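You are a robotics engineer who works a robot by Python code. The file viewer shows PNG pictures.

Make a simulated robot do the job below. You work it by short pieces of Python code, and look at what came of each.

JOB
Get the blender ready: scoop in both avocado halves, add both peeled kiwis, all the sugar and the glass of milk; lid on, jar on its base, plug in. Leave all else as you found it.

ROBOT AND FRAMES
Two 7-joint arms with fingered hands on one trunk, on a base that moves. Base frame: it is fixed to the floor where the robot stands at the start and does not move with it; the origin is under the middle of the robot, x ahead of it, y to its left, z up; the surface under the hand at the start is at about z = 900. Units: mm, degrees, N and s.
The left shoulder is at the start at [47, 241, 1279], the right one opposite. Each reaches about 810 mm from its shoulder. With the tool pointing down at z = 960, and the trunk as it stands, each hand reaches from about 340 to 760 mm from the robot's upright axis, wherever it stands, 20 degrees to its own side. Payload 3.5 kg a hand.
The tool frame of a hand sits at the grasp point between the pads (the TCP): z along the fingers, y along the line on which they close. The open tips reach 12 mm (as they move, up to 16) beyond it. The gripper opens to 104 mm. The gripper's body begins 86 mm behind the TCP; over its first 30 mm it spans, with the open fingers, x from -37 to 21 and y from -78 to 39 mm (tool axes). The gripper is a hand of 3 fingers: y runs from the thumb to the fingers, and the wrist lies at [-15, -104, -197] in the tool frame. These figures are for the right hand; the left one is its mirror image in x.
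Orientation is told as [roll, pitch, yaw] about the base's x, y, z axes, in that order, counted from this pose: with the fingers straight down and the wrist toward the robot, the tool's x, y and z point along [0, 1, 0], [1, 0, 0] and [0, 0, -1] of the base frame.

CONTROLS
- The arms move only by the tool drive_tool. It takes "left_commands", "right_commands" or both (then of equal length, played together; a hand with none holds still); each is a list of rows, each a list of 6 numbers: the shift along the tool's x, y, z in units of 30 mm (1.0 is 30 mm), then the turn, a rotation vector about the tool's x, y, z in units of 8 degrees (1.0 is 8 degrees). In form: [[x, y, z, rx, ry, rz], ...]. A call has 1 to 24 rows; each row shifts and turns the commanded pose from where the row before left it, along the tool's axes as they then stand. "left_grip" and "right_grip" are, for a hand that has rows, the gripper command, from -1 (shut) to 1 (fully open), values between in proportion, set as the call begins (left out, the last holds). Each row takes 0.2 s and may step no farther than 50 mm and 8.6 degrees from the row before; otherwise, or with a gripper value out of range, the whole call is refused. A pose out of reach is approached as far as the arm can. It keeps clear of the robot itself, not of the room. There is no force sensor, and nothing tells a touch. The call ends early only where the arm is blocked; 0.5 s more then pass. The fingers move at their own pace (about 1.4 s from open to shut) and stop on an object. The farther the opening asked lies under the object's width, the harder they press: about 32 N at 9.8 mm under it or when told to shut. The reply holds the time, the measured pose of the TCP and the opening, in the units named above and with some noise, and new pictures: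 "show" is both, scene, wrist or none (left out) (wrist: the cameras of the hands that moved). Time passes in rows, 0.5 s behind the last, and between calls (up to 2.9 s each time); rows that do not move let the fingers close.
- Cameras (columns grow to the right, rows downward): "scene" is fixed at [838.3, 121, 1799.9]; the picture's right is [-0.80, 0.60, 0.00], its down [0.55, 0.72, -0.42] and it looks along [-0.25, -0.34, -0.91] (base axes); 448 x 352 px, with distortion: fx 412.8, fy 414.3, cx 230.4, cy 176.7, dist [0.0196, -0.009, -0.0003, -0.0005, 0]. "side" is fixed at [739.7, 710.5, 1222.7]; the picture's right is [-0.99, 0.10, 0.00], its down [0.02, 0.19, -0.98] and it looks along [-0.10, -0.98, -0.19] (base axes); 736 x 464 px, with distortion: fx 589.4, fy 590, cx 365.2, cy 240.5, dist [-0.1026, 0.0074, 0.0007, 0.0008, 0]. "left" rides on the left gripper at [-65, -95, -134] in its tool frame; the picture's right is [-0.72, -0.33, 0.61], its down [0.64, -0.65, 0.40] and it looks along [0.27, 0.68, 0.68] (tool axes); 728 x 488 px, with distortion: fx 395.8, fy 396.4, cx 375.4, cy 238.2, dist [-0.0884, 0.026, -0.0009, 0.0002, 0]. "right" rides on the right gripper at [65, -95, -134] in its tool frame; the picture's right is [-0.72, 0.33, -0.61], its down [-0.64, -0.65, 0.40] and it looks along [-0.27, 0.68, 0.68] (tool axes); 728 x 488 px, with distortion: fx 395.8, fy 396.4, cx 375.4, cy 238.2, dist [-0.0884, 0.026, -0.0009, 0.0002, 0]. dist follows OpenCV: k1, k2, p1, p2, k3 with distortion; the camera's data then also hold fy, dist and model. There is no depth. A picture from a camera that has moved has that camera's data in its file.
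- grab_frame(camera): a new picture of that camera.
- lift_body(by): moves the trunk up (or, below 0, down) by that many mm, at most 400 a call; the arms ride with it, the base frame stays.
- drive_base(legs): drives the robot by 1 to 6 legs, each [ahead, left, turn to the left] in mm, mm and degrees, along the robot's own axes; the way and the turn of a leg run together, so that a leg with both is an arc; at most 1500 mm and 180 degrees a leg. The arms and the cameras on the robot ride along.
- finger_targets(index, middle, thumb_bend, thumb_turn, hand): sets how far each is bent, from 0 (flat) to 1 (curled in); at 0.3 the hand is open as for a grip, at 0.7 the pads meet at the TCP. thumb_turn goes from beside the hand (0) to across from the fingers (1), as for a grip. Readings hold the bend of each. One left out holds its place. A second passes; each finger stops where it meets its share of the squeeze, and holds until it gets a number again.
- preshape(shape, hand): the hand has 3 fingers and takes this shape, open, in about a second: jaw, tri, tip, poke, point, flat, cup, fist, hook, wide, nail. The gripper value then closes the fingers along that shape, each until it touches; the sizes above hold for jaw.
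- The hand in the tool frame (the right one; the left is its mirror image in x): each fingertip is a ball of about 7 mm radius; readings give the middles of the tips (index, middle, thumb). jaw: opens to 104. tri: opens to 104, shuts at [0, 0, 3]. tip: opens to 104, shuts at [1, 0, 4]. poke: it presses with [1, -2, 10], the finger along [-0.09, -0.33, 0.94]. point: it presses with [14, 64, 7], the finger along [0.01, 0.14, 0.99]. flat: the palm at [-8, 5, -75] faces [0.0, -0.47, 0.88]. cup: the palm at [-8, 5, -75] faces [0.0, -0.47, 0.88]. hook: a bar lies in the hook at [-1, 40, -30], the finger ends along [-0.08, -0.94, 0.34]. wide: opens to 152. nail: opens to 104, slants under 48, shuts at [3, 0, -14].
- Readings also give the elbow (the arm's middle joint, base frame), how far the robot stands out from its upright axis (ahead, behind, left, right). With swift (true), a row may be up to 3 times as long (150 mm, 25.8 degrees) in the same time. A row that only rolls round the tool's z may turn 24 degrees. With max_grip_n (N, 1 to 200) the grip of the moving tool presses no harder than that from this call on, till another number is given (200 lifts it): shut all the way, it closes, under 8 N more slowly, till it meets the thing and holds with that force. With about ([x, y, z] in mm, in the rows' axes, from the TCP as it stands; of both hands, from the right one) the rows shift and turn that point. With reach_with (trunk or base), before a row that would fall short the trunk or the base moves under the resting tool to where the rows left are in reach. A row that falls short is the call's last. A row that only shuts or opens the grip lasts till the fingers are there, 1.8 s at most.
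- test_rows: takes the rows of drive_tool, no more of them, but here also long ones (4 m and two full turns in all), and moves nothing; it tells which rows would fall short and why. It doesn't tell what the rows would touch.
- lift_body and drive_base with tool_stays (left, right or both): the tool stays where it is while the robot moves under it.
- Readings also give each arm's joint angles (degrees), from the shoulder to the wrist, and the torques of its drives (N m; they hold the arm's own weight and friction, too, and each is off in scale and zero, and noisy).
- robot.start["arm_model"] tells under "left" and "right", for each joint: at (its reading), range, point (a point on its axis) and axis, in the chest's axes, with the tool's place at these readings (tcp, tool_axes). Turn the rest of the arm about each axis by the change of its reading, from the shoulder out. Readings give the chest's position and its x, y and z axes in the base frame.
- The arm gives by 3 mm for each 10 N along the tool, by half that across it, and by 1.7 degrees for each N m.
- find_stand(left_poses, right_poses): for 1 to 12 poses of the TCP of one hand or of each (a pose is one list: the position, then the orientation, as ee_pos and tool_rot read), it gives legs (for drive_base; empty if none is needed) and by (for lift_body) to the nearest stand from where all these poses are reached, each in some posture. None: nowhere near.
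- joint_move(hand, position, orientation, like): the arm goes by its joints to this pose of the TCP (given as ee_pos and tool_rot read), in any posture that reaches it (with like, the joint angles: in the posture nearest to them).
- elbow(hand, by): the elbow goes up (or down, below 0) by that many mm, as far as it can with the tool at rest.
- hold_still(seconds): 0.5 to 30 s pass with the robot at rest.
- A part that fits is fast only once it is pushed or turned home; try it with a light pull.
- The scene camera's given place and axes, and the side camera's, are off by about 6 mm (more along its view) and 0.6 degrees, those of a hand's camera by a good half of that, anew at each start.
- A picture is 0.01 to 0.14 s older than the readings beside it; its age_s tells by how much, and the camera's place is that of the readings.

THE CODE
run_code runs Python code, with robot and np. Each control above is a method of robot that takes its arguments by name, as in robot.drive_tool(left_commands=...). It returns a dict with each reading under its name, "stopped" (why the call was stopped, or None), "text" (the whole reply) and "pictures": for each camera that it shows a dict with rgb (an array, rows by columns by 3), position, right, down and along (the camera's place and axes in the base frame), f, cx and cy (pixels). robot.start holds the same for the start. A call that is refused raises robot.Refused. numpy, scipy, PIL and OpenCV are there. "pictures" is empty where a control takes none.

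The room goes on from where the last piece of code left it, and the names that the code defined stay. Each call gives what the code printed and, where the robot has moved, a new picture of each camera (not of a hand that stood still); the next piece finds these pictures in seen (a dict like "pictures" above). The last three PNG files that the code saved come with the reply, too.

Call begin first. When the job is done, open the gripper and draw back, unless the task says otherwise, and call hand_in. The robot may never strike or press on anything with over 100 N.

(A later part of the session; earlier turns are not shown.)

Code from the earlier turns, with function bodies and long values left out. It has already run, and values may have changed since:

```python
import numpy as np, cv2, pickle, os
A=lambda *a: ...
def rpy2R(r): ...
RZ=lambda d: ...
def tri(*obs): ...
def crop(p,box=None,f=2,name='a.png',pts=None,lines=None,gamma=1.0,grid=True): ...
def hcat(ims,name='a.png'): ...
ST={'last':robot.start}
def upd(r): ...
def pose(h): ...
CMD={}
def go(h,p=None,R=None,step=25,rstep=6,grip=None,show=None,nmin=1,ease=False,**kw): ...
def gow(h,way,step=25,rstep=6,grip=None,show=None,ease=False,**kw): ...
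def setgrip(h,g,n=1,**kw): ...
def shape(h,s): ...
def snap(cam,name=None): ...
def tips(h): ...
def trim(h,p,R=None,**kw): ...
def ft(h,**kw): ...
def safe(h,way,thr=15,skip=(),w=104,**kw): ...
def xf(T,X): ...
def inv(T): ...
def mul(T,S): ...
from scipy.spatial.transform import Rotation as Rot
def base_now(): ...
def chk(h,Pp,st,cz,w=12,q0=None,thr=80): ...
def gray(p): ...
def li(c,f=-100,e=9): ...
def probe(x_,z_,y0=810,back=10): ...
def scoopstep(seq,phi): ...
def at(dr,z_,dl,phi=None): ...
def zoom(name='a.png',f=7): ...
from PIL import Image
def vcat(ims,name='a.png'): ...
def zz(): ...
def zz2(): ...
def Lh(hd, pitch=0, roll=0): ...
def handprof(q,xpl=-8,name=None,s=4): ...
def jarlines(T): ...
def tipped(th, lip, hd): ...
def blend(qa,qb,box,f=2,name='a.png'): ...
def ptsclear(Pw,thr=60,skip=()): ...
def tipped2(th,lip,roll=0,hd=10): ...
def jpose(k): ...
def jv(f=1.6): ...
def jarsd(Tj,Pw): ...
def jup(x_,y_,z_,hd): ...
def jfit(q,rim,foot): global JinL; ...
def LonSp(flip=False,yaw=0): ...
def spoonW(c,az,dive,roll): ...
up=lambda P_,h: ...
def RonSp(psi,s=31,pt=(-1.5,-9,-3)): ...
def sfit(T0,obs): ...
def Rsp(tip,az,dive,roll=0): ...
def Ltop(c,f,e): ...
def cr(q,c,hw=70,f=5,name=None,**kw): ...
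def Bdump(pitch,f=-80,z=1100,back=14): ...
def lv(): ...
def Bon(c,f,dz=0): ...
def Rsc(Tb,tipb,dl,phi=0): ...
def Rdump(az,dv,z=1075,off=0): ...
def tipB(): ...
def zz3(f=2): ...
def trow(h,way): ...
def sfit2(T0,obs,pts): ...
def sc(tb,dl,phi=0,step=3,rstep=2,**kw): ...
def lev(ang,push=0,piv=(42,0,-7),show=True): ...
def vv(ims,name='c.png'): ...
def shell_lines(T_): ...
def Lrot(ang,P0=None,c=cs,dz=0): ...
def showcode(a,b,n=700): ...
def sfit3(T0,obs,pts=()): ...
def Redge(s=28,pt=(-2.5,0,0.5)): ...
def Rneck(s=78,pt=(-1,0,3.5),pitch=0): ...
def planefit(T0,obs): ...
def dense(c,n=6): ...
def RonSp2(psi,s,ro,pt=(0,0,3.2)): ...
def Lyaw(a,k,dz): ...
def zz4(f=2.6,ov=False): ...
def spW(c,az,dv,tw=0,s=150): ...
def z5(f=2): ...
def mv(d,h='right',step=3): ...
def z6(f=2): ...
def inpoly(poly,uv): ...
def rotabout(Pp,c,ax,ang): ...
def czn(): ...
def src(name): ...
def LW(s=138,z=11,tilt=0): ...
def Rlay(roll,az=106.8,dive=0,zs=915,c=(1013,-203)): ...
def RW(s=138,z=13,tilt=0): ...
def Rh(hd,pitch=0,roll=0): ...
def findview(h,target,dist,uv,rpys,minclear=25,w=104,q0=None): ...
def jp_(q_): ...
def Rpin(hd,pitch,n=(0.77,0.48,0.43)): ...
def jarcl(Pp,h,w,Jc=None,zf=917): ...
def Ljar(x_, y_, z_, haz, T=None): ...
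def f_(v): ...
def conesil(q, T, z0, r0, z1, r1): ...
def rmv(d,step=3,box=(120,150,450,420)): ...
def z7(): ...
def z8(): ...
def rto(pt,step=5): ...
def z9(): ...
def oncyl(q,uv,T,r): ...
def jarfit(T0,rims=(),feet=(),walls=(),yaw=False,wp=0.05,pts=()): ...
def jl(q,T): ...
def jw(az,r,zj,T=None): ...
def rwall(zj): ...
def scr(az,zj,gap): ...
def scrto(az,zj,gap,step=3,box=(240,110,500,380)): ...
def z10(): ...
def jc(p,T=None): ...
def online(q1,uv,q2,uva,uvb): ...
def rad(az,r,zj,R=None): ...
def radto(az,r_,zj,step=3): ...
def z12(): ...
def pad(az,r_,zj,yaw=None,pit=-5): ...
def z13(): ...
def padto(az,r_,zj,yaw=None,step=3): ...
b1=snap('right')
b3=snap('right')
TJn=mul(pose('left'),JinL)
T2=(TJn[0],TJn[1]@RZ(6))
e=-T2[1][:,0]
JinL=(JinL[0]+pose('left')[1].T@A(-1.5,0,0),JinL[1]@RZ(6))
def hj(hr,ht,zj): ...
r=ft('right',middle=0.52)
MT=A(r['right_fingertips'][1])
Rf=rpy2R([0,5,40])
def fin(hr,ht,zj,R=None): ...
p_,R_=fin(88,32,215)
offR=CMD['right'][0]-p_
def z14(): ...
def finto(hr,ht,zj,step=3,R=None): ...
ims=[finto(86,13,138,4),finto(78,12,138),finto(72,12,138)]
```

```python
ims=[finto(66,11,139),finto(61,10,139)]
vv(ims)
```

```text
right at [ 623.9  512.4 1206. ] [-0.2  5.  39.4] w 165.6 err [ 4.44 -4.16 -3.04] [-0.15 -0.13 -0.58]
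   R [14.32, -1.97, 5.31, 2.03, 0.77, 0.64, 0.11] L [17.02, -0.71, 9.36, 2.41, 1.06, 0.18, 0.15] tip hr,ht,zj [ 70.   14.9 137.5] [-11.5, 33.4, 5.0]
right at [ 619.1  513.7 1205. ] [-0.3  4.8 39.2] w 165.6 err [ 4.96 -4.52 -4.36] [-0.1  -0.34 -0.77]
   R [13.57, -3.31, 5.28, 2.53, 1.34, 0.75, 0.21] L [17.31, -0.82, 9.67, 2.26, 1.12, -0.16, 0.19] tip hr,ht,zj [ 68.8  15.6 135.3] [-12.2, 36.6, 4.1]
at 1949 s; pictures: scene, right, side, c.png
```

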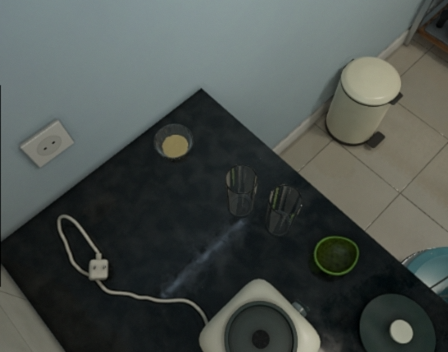

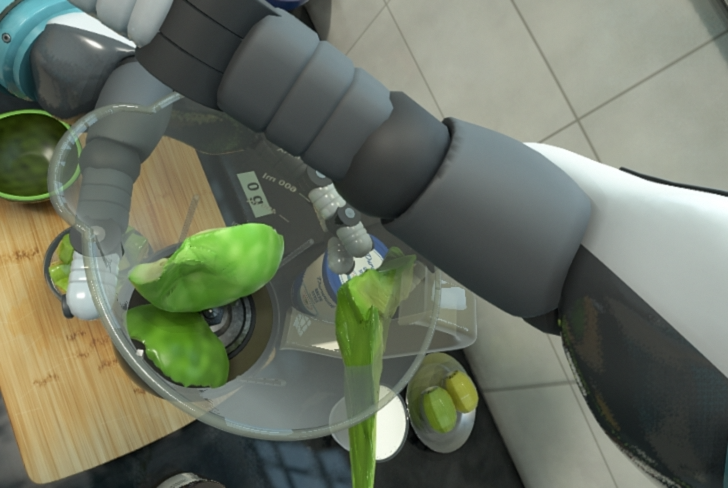

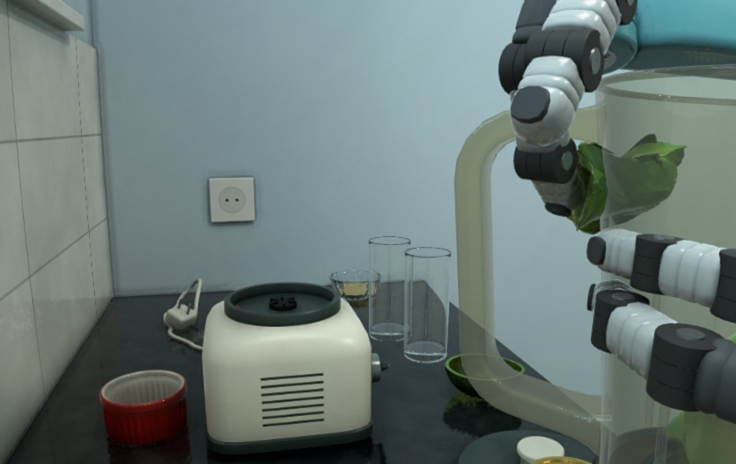

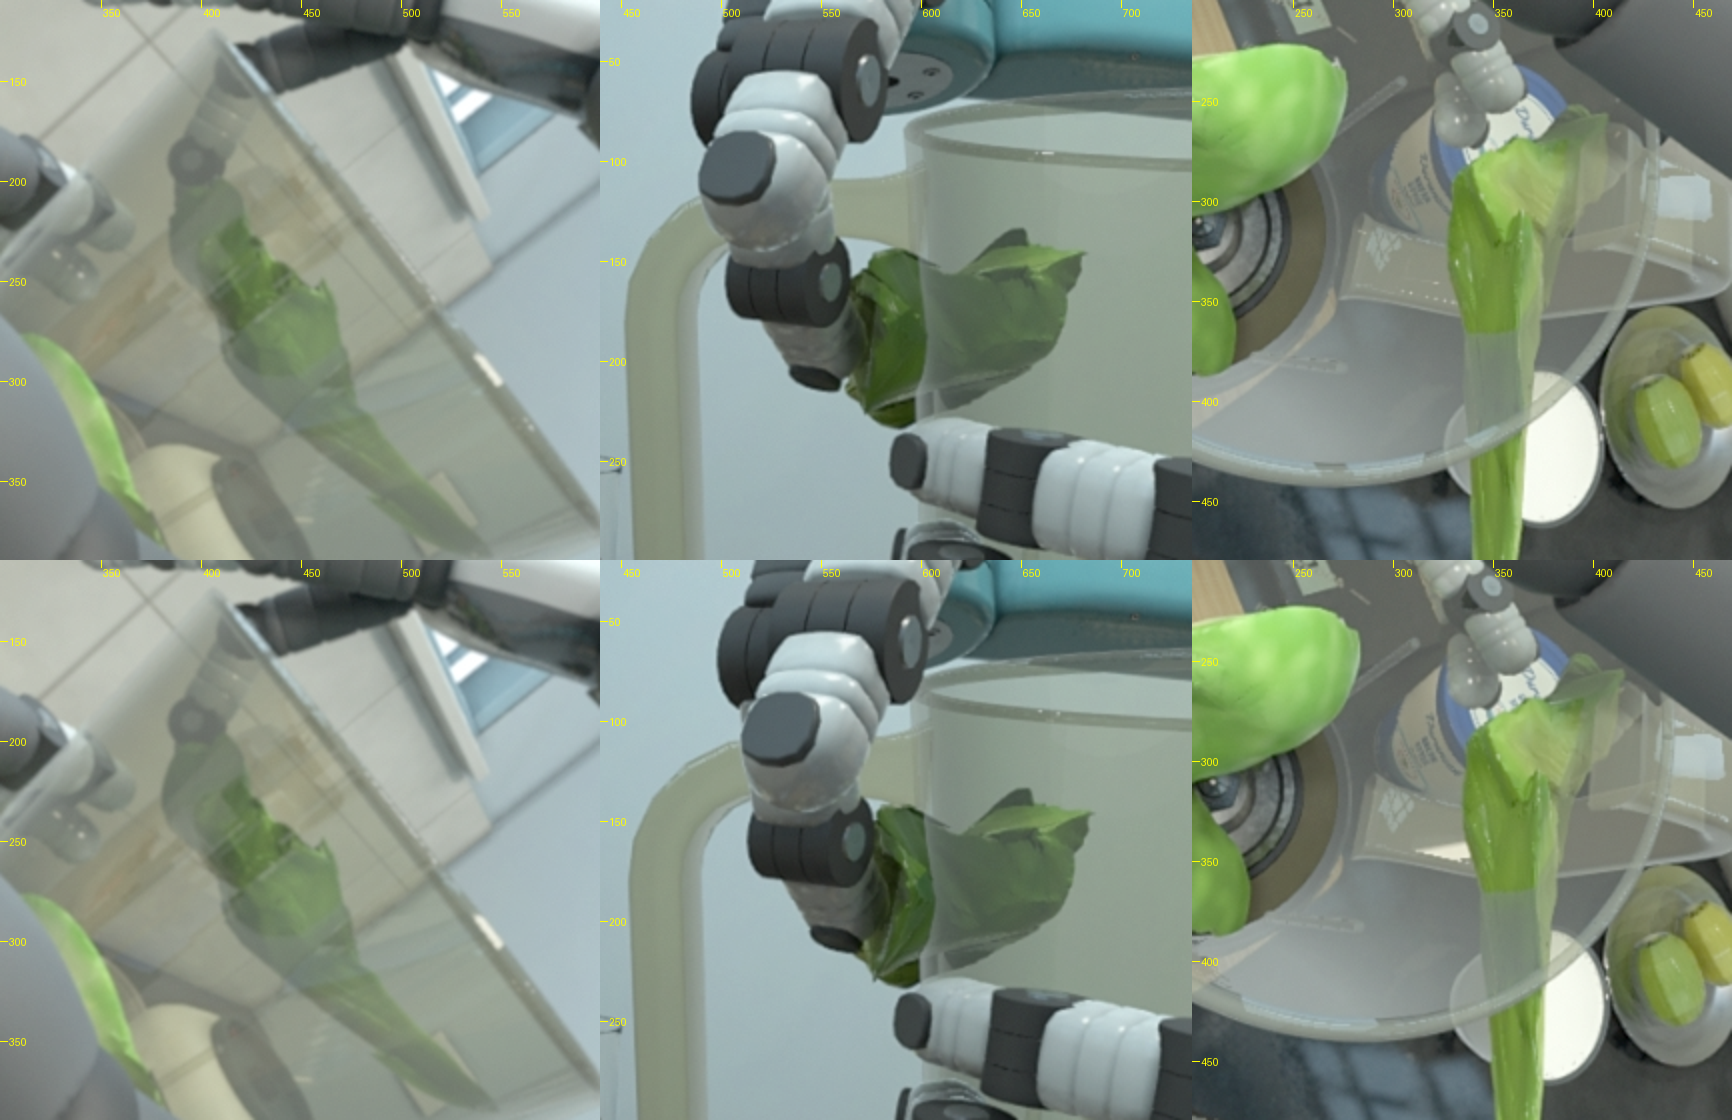

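```python
ims=[finto(80,14,139,4),finto(80,36,141,5)]
vv(ims)
```

```text
right at [ 633.1  511.7 1208.2] [-0.1  4.9 39.8] w 165.6 err [ 1.58 -2.   -3.36] [-0.01 -0.14 -0.19]
   R [14.04, -0.56, 4.76, -0.16, -0.32, 0.58, 0.08] L [17.71, -0.47, 9.03, 3.54, 0.99, 0.96, 0.09] tip hr,ht,zj [ 77.4  15.5 141.3] [-11.2, 32.1, 3.7]
right at [ 647.3  531.2 1207.1] [-0.2  5.  39.8] w 165.6 err [ 2.39 -2.29 -4.31] [-0.15 -0.13 -0.18]
   R [14.04, 0.04, 4.76, 0.77, -0.3, 0.58, 0.12] L [17.76, -0.99, 9.21, 3.49, 1.0, 1.02, 0.14] tip hr,ht,zj [ 80.1  39.3 140. ] [-11.2, 32.1, 3.7]
at 1952 s; pictures: scene, right, side, c.png
```

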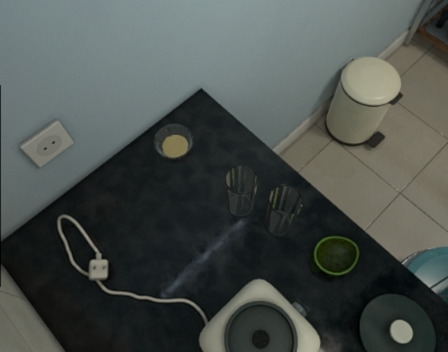

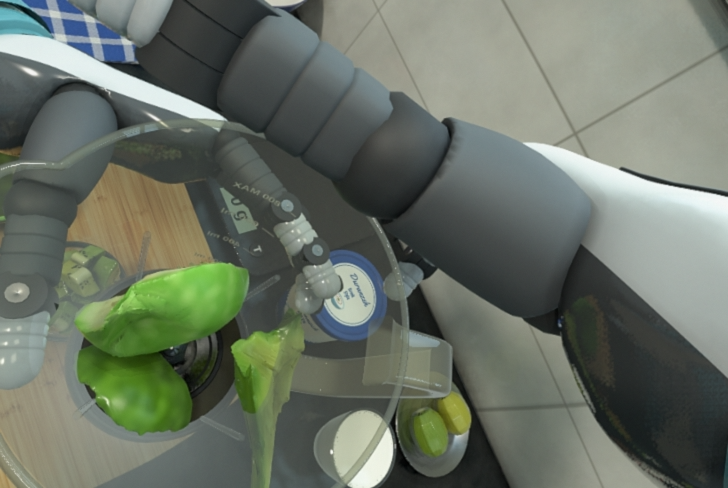

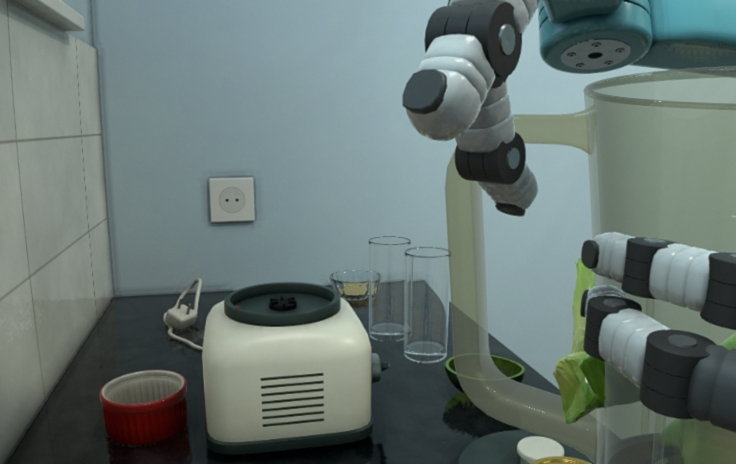

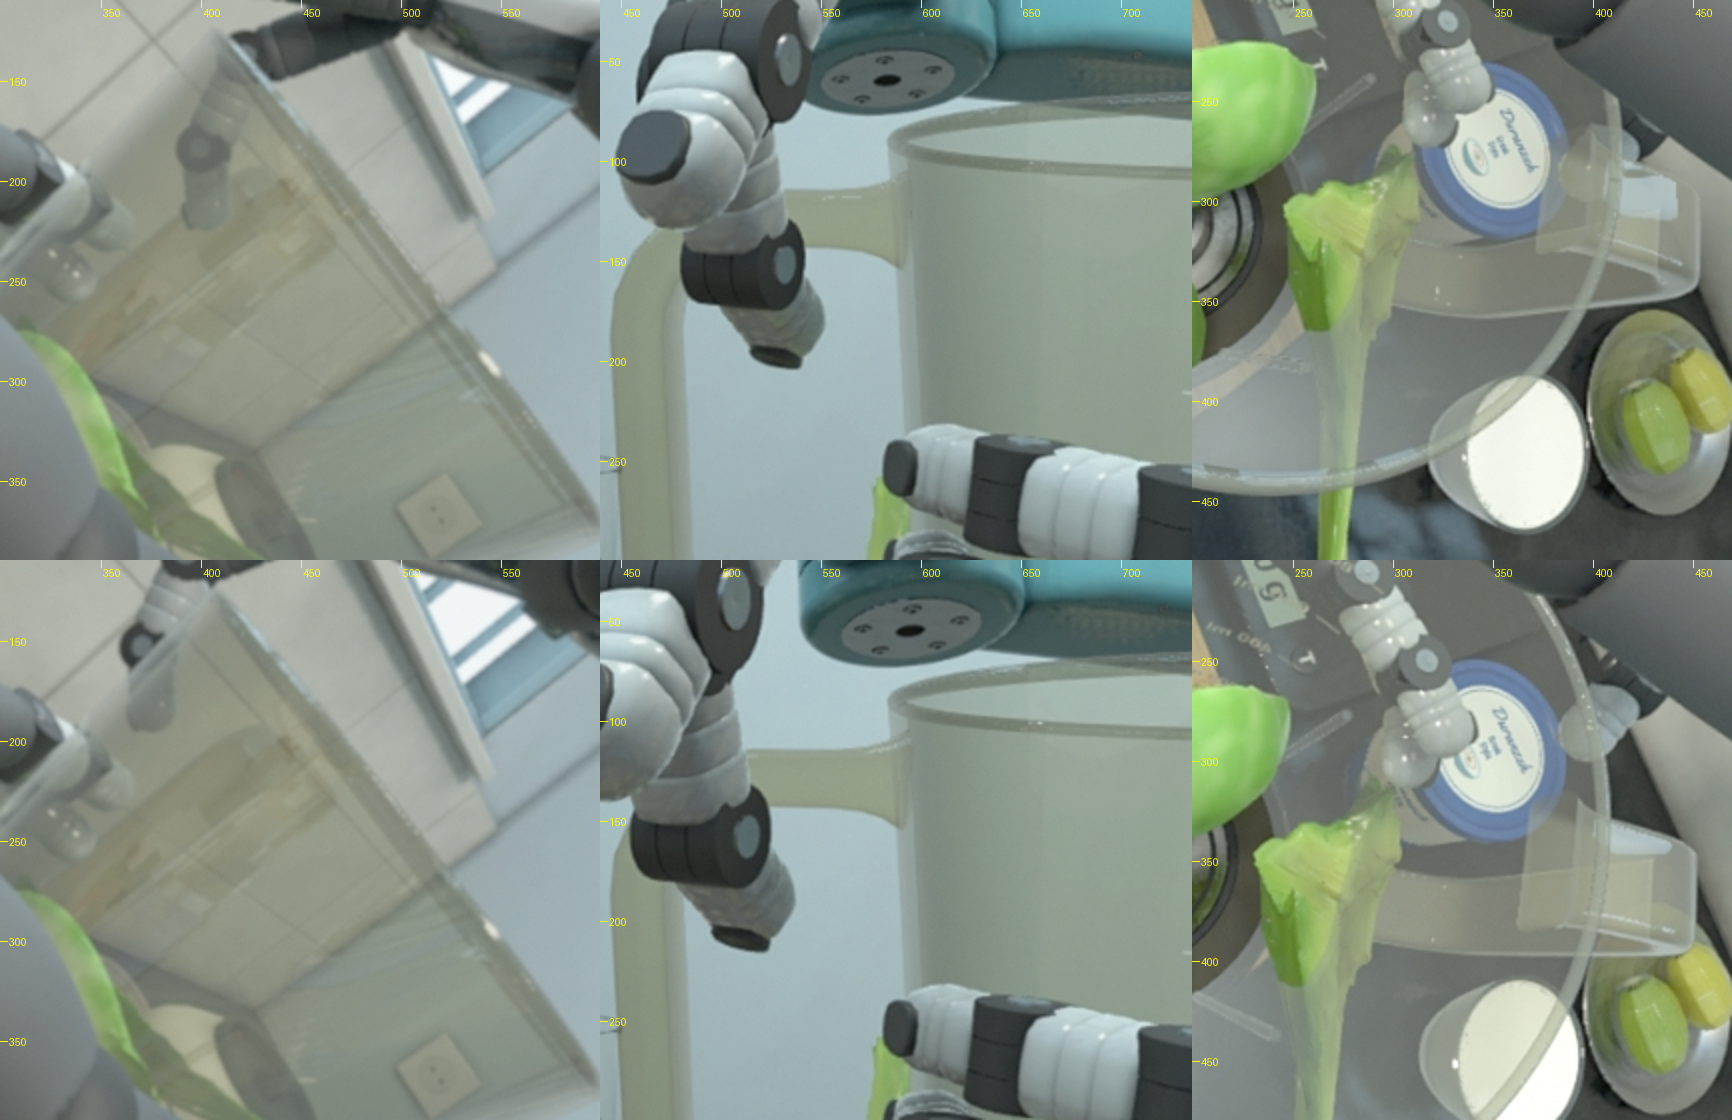

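```python
_=finto(85,38,215,8)
gow('right',[(A(640,500,1320),rpy2R([0,-5,60]))],step=12)
shape('right','tri'); setgrip('right',-0.2,2,max_grip_n=8)
gow('right',[(A(651,496,1335),rpy2R([-30,20,90]))],step=15)
b1=snap('right')
safe('right',[(A(680,430,1290),[0,0,75]),(A(660,400,1230),[20,-5,60])],thr=10,w=45,step=15)
b3=snap('right'); c_=snap('side'); a=snap('left')
hcat([crop(b1,(0,60,340,360),2.8,None,gamma=.7),crop(b3,(0,100,380,480),2.2,None,gamma=.7)],'c.png')
```

```text
right at [ 651.9  528.8 1282.5] [-0.2  4.9 39.8] w 165.7 err [ 1.93 -3.86 -2.92] [-0.09 -0.2  -0.18]
   R [15.45, 0.29, 4.72, 0.61, -0.09, 0.46, 0.12] L [17.51, -0.69, 9.17, 3.39, 0.97, 1.02, 0.07] tip hr,ht,zj [ 85.5  40.  215.4] [-11.2, 32.1, 3.7]
right at [ 641.9  496.9 1316.9] [ 0.1 -5.2 59.7] w 165.7 err [ 1.9 -3.1 -3.1] [ 0.22 -0.01 -0.29]
right at [ 641.8  496.8 1316.8] [ 0.2 -5.2 59.7] w 40.6 err [ 1.8 -3.2 -3.2] [ 0.27  0.07 -0.28]
right at [ 653.3  492.9 1333. ] [-30.   20.   89.9] w 41.0 err [ 2.3 -3.1 -2. ] [-0.   0.  -0.1]
right at [ 660.9  396.8 1227.6] [20.2 -5.3 59.7] w 41.0 err [ 0.9 -3.2 -2.4] [ 0.36  0.02 -0.28]
at 1964 s; pictures: scene, right, side, c.png
```

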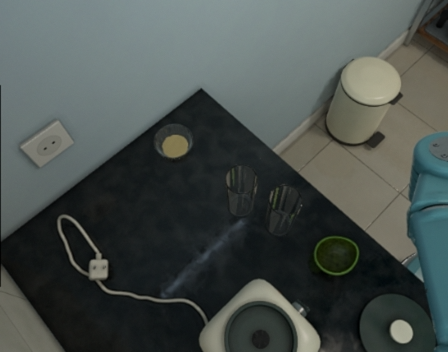

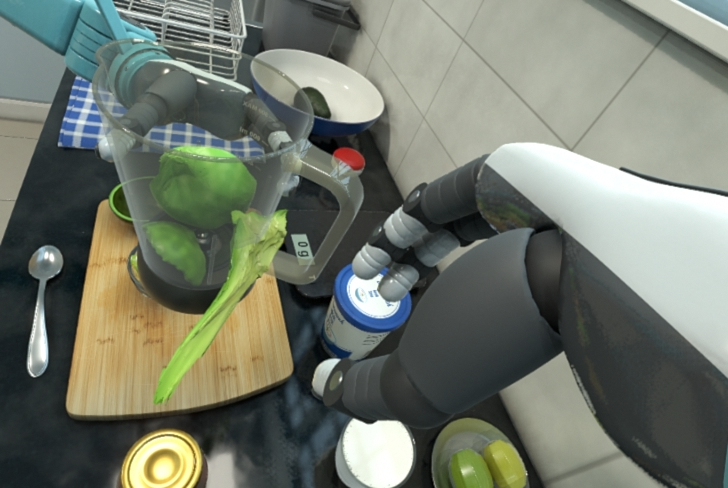

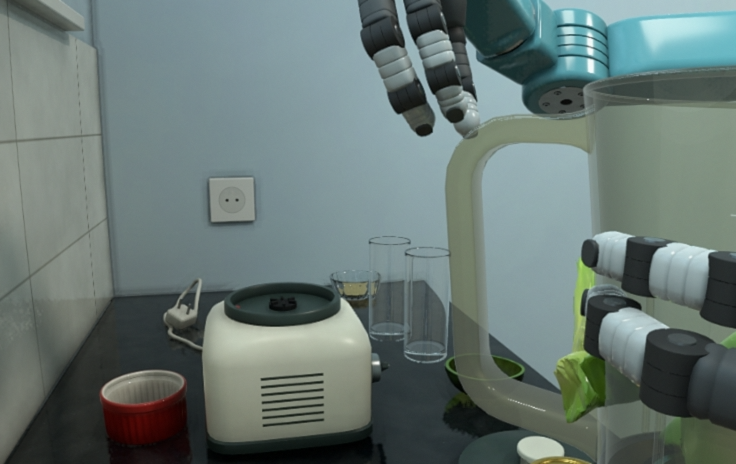

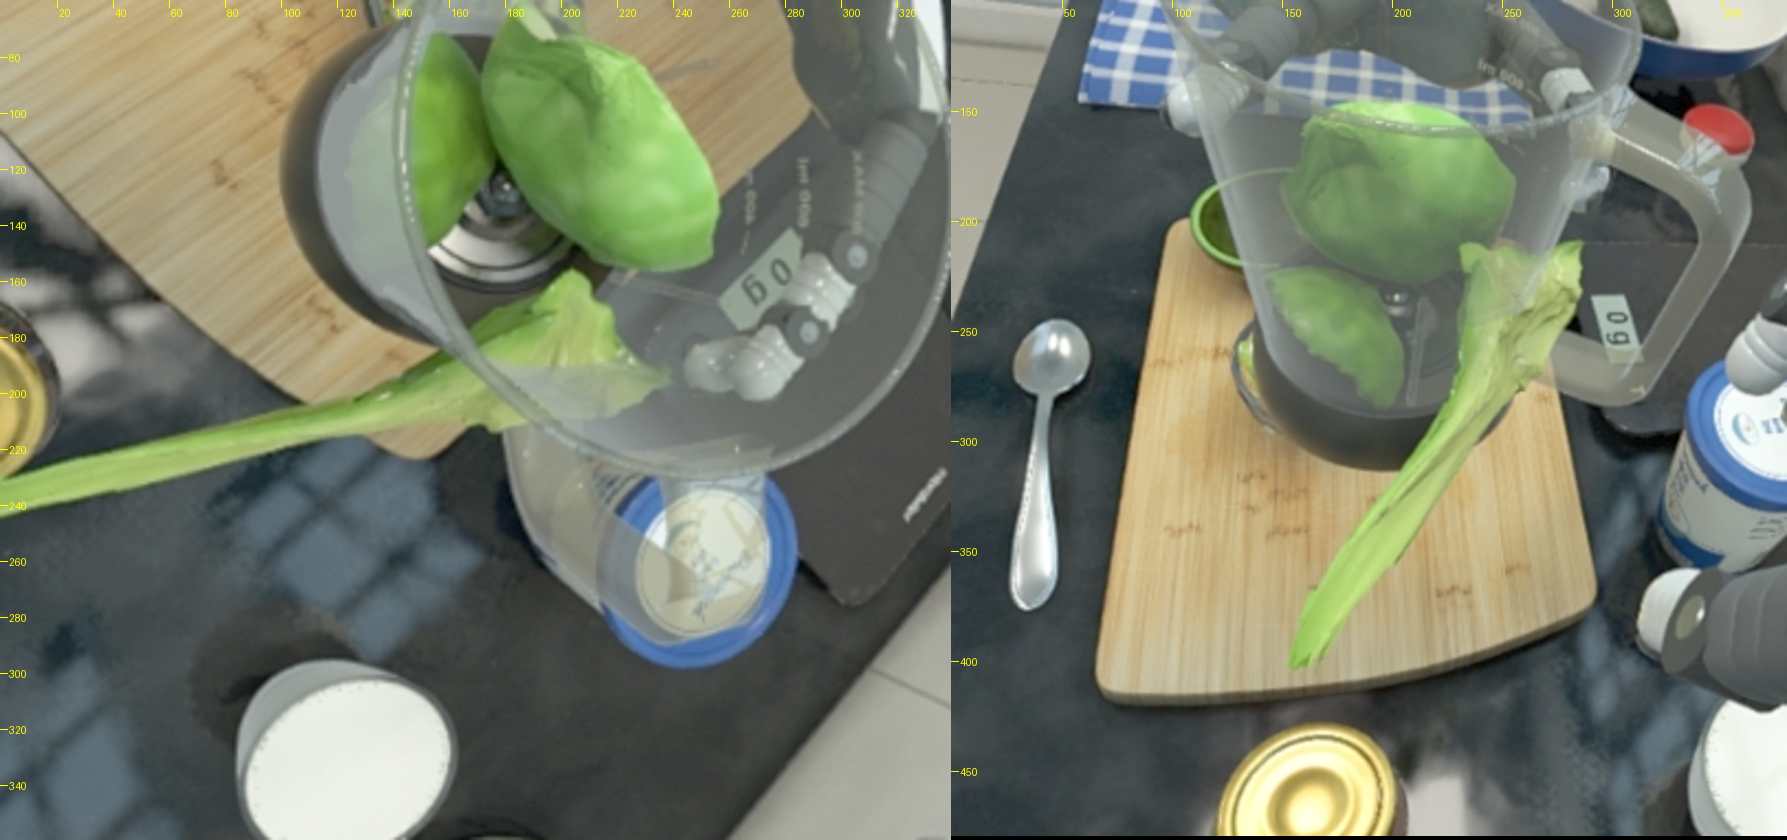

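```python
TL=[]
for uv in [(160,400),(175,372),(195,343),(215,312),(232,288),(245,268)]:
    p_=online(b3,uv,b1,(0,237),(150,200)); TL.append(p_); print(uv,p_.round(),jc(p_))
for nm,u1,u2 in [('inner corner',(204,156),(233,211)),('far tip',(238,194),(286,210)),('outer edge',(176,213),(262,277))]:
    p_,res=tri((b1,u1),(b3,u2)); print(nm,p_.round(),np.round(res,1),jc(p_))
```

```text
(160, 400) [ 580.  397. 1144.] az -94 r 152 zj 84 (wall 53)
(175, 372) [ 585.  412. 1145.] az -92 r 137 zj 85 (wall 53)
(195, 343) [ 594.  431. 1140.] az -88 r 117 zj 80 (wall 52)
(215, 312) [ 604.  455. 1136.] az -81 r 95 zj 76 (wall 52)
(232, 288) [ 614.  478. 1131.] az -71 r 75 zj 70 (wall 51)
(245, 268) [ 623.  498. 1127.] az -57 r 60 zj 67 (wall 51)
inner corner [ 610.  538. 1144.] [0.3 0.3] az -28 r 23 zj 84 (wall 53)
far tip [ 650.  545. 1145.] [0.8 0.8] az -4 r 60 zj 85 (wall 53)
outer edge [ 639.  501. 1116.] [3.1 3.1] az -44 r 68 zj 56 (wall 50)
at 1964 s; pictures: none, as the robot has not moved
```

```python
TJn=mul(pose('left'),JinL)
print(oncyl(b3,(213,232),TJn,53),oncyl(b3,(209,284),TJn,48))
PT=A(612,473,1132)
Rt_=Rpin(110,22,(0,0,1))
pG=PT-Rt_@A(-1,0,1)
pre=pG-Rt_[:,2]*45
print(chk('right',(pre,Rt_),base_now(),czn(),w=40,thr=50),chk('right',(pG,Rt_),base_now(),czn(),w=40,thr=50))
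safe('right',[(A(680,400,1190),Rpin(100,40,(0,0,1))),(pre+A(25,0,0),Rt_),(pre+A(8,0,0),Rt_)],thr=0,w=40,step=12)
trim('right',pre+A(8,0,0)); offR=CMD['right'][0]-pre-A(8,0,0)
def z15():
    a=crop(snap('left'),(270,130,600,488),1.5,None,gamma=.7); b=crop(snap('side'),(440,40,736,464),1.27,None,gamma=.8); c_=crop(snap('right'),(150,130,480,460),1.63,None,gamma=.7)
    im=Image.new('RGB',(a.width+b.width+c_.width,a.height)); im.paste(a,(0,0)); im.paste(b,(a.width,0)); im.paste(c_,(a.width+b.width,0)); return im
i1=z15()
go('right',pG+offR,Rt_,step=5)
vv([i1,z15()])
```

```text
(array([ 598.,  496., 1165.]), 'az', np.float64(-82.0), 'zj', np.float64(104.0)) (array([ 599.,  501., 1100.]), 'az', np.float64(-79.0), 'zj', np.float64(40.0))
([51, 32, -28, 49, 146, -93, -90], 0.1, {'base': (32, 'hand0'), 'jar': (24, 'hand8'), 'jarh': (28, 'hand8')}) ([49, 29, -28, 53, 145, -88, -91], 0.1, {'base': (37, 'hand0'), 'jar': (-18, 'hand8'), 'jarh': (21, 'hand6')})
right at [ 636.2  430.3 1146.4] [ -0.5 -68.1 110.4] w 41.0 err [ 2.55 -2.28 -2.83] [ 0.16 -0.14 -0.06]
right at [ 632.9  433.  1150.2] [ -0.6 -68.1 110.4] w 41.0 err [ 1.8  -1.86 -1.86] [ 0.17 -0.18 -0.16]
right at [ 610.4  472.7 1133. ] [ -0.5 -68.1 110.4] w 41.0 err [ 1.57 -1.37 -2.21] [ 0.16 -0.14 -0.06]
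at 1971 s; pictures: scene, right, side, c.png
```

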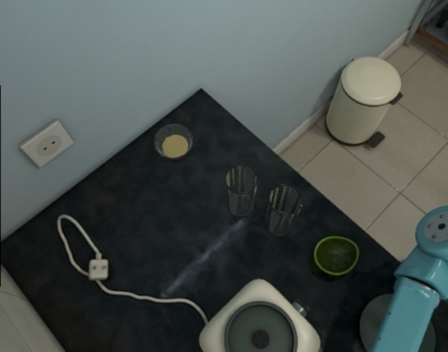

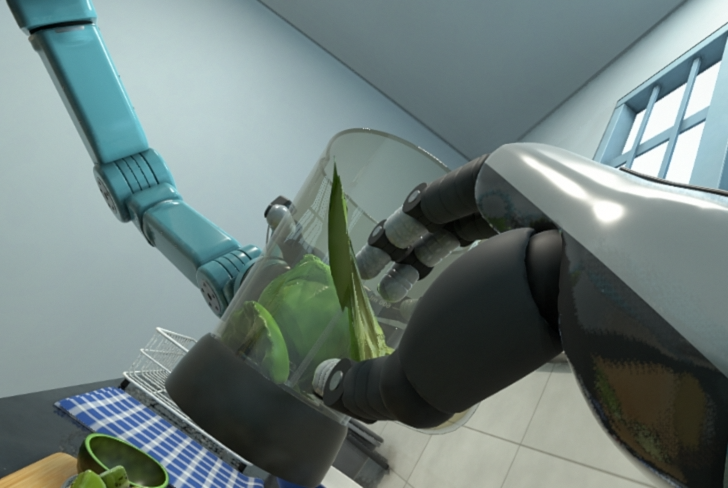

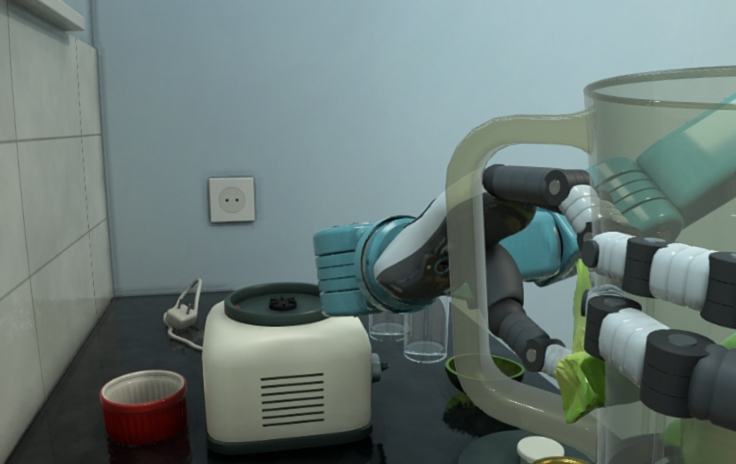

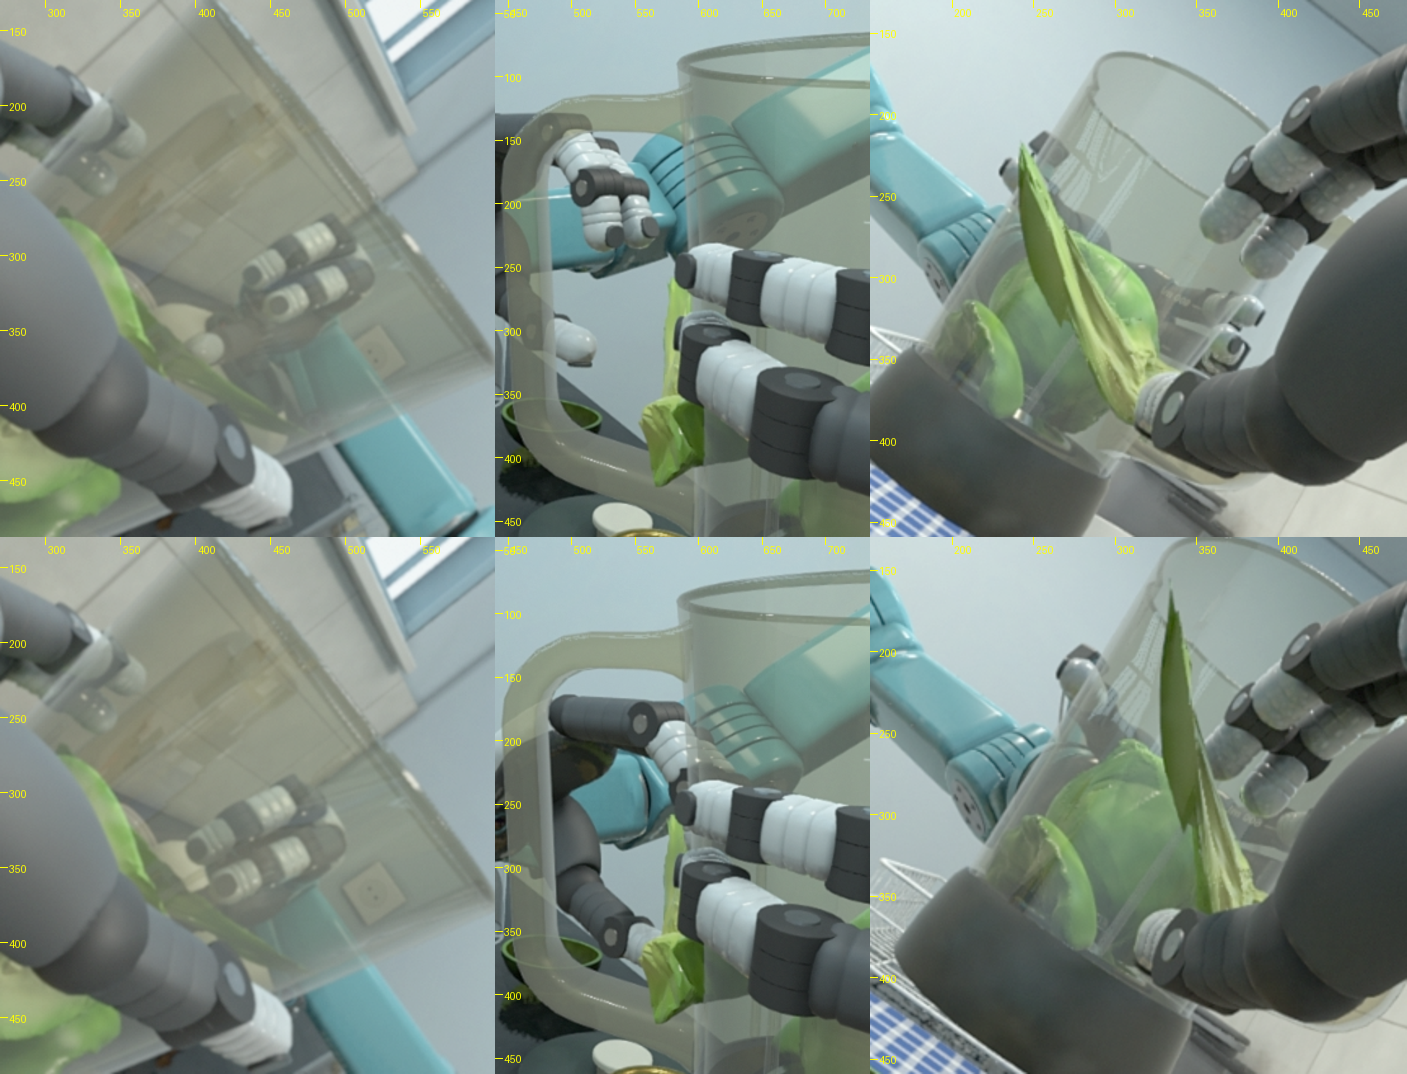

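```python
r=setgrip('right',-0.85,1,max_grip_n=4)
for i in range(4):
    r=upd(robot.hold_still(seconds=1.0)); print(r['right_gripper_width'],r['right_fingertips'])
vv([z15()])
```

```text
right at [ 610.6  472.4 1133.2] [ -0.6 -68.1 110.4] w 15.8 err [ 1.77 -1.67 -2.01] [ 0.17 -0.18 -0.16]
15.0 [[8.0, 12.1, 2.6], [-8.0, 14.3, 4.5], [0.2, -13.7, 2.0]]
15.0 [[8.0, 12.1, 2.6], [-8.0, 14.3, 4.5], [0.2, -13.7, 2.0]]
15.0 [[8.0, 12.1, 2.6], [-8.0, 14.3, 4.5], [0.2, -13.7, 2.0]]
15.0 [[8.0, 12.1, 2.6], [-8.0, 14.3, 4.5], [0.2, -13.7, 2.0]]
at 1976 s; pictures: scene, right, side, c.png
```

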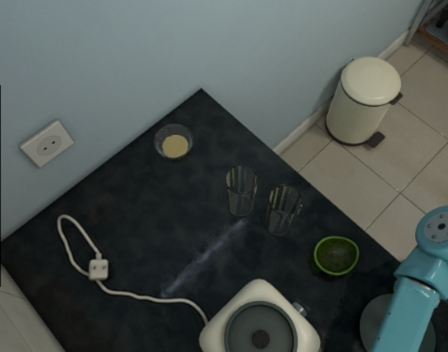

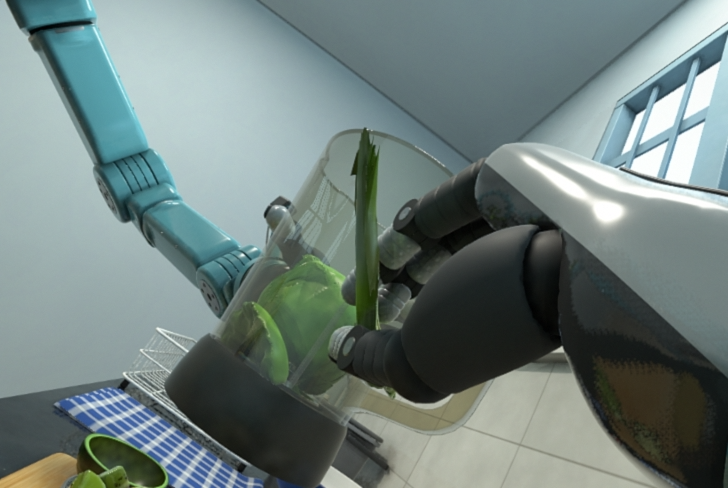

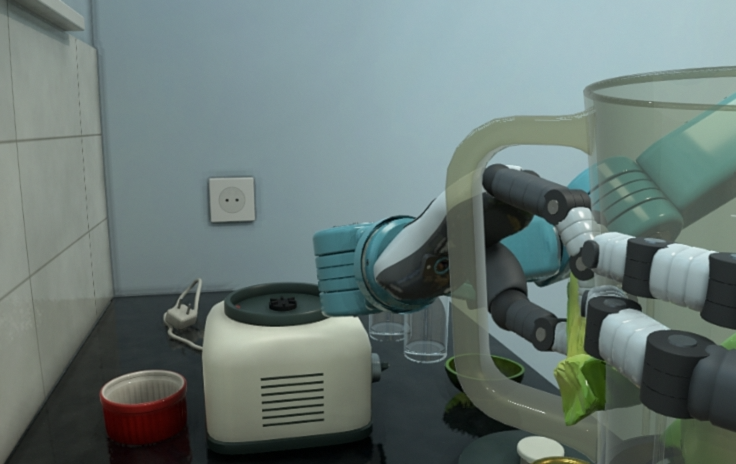

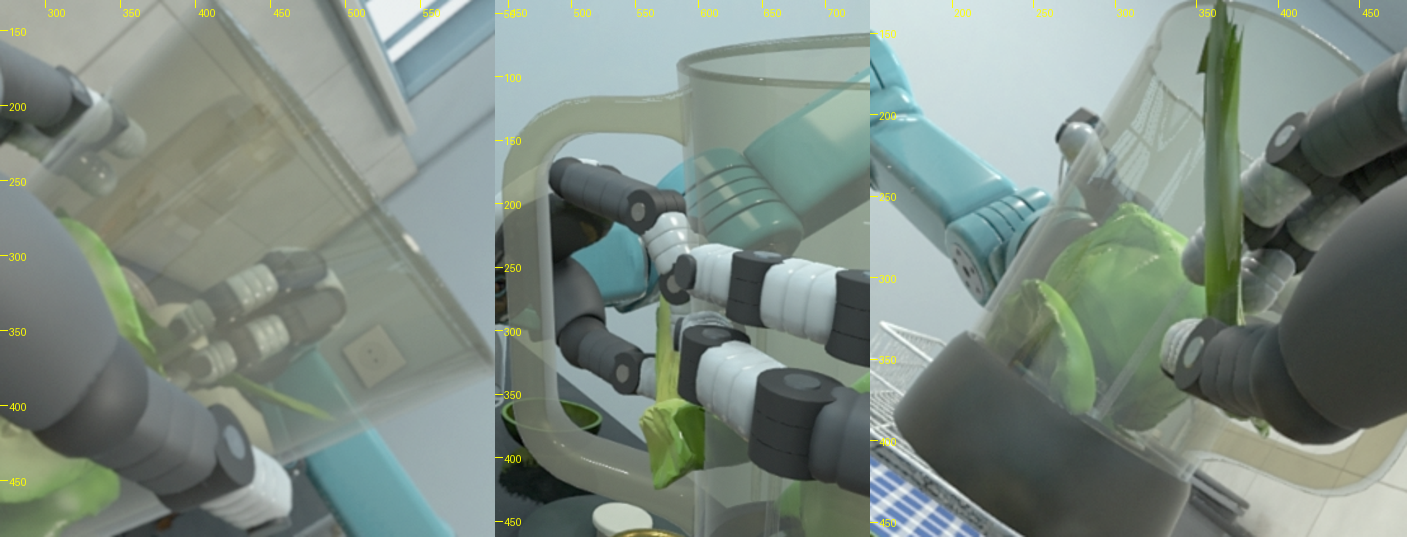

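```python
Pg0=(pG.copy(),Rt_.copy())
def cyl(phi,dz,dr=0,tilt=0):
    T=mul(pose('left'),JinL); c=T[0]; zz=T[1][:,2]
    Rr=Rot.from_rotvec(np.radians(phi)*zz).as_matrix()
    e=A(np.cos(np.radians(-42)),np.sin(np.radians(-42)),0)
    Rt=Rot.from_rotvec(np.radians(tilt)*e).as_matrix(); piv=c+e*52+zz*72
    p=piv+Rt@(Pg0[0]-piv); R=Rt@Pg0[1]
    return (c+Rr@(p-c+e*(0.09*dz+dr))+zz*dz, Rr@R)
def cylto(phi,dz,dr=0,tilt=0,step=3):
    p,R=cyl(phi,dz,dr,tilt); go('right',p+offR,R,step=step,rstep=2); r=ST['last']
    print('   R',r['right_joint torques'],'L',r['left_joint torques'],'dev',(pose('right')[0]-p).round(1))
    return z15()
vv([cylto(0,12),cylto(0,26)])
```

```text
right at [ 611.3  471.3 1143.7] [ -0.4 -68.2 110.3] w 14.8 err [ 1.72 -2.01 -3.51] [ 0.24 -0.07 -0.07]
   R [14.02, 3.91, 2.45, 4.39, 1.13, 0.07, 0.09] L [16.53, -1.24, 8.9, 2.91, 0.84, 0.84, 0.05] dev [-0.8  0.3 -0.7]
right at [ 613.9  469.3 1158.2] [ -0.6 -68.1 110.3] w 14.2 err [ 3.43 -3.18 -3.01] [ 0.17 -0.18 -0.26]
   R [13.82, 3.79, 2.8, 4.41, 1.19, 0.07, 0.13] L [16.39, -0.84, 8.67, 3.05, 0.79, 0.78, -0.01] dev [ 0.9 -0.9 -0.2]
at 1979 s; pictures: scene, right, side, c.png
```

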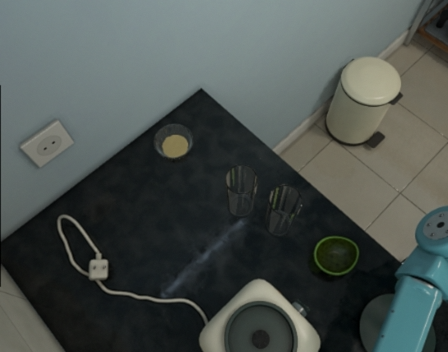

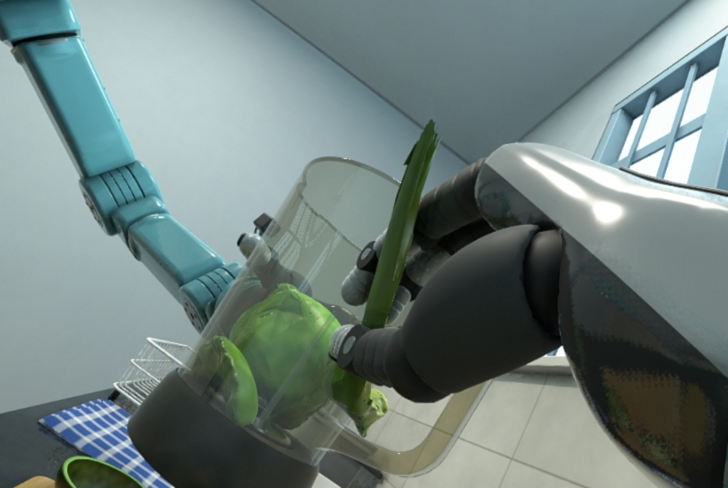

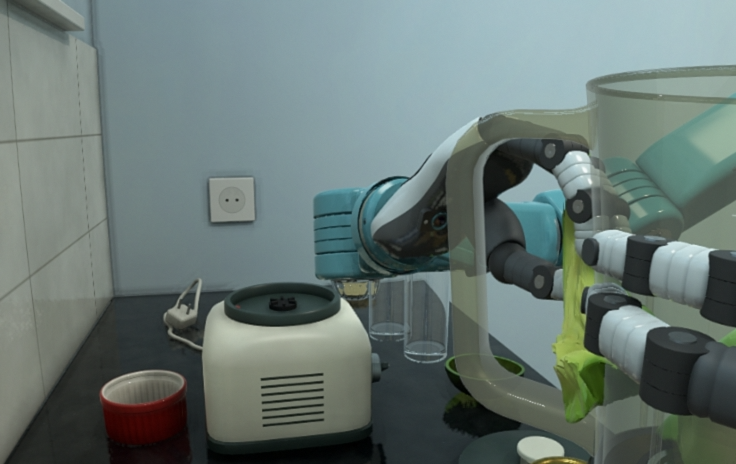

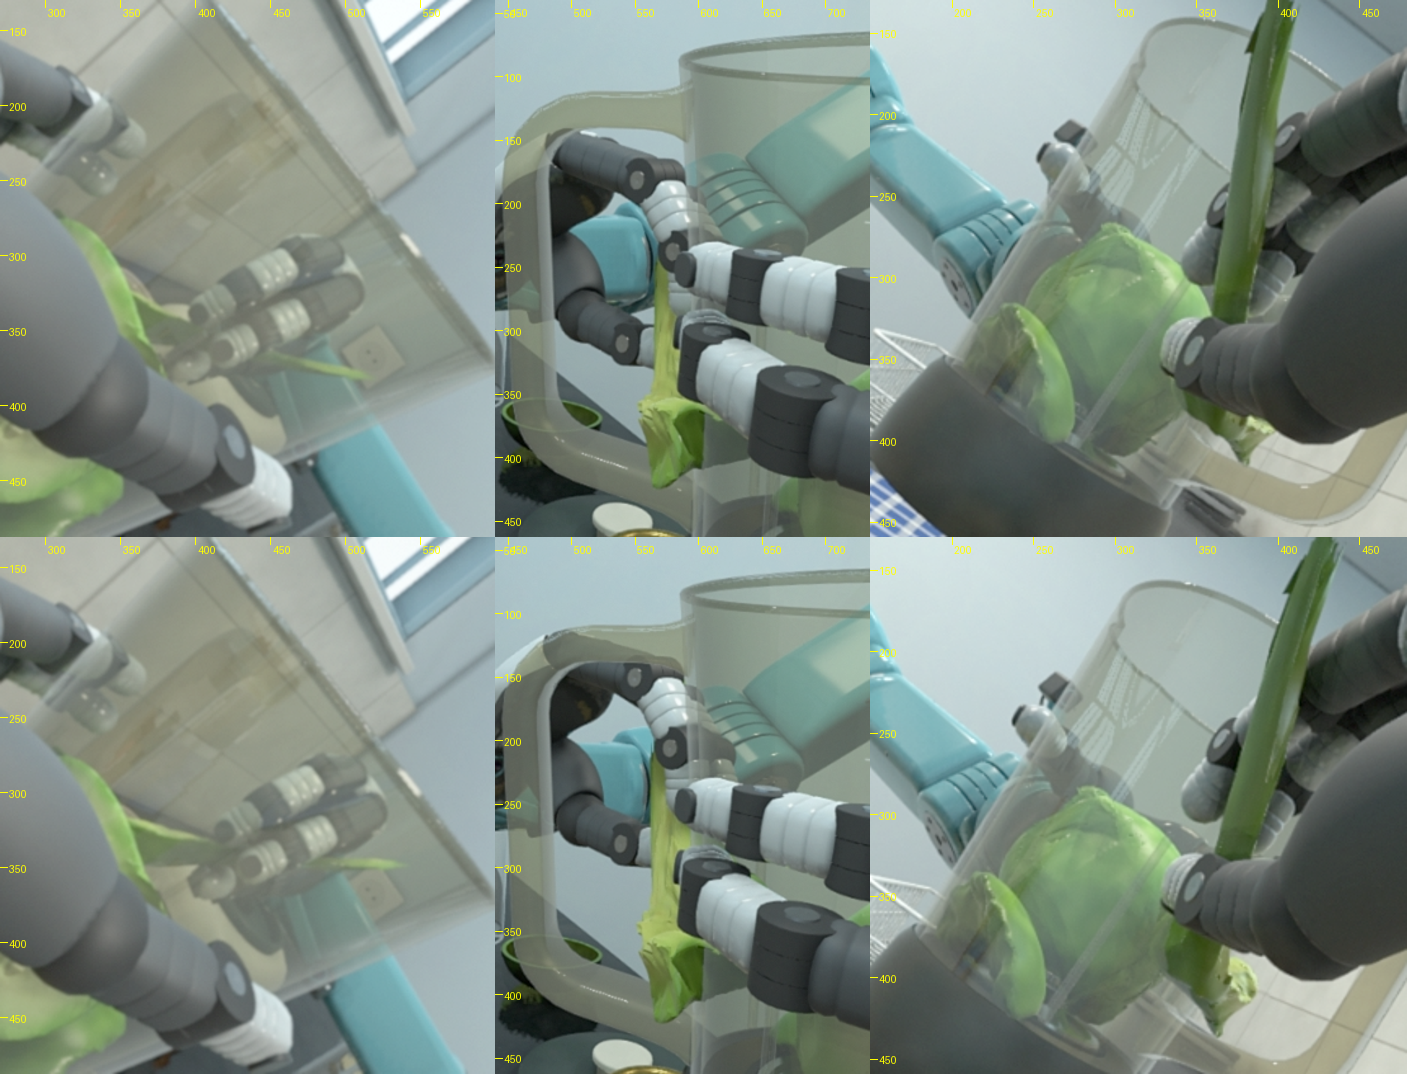

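```python
vv([cylto(-7,31),cylto(-14,36)])
```

```text
right at [ 602.   466.9 1163.5] [  0.7 -68.2 102.2] w 10.4 err [ 0.96 -3.14 -2.66] [ 0.1   0.33 -0.15]
   R [12.35, 3.55, 3.17, 3.86, 0.96, 0.09, 0.02] L [17.83, -0.82, 9.32, 3.34, 0.88, 0.97, 0.11] dev [-1.6 -0.9  0.2]
right at [ 593.2  466.1 1168.1] [ -0.2 -68.5  96. ] w 8.5 err [ 1.93 -2.37 -2.99] [ 0.43 -0.02 -0.19]
   R [10.92, 4.52, 3.12, 3.62, 0.93, 0.08, 0.05] L [17.5, -0.9, 9.27, 3.39, 0.93, 0.97, 0.07] dev [-0.6 -0.1 -0.2]
at 1981 s; pictures: scene, right, side, c.png
```

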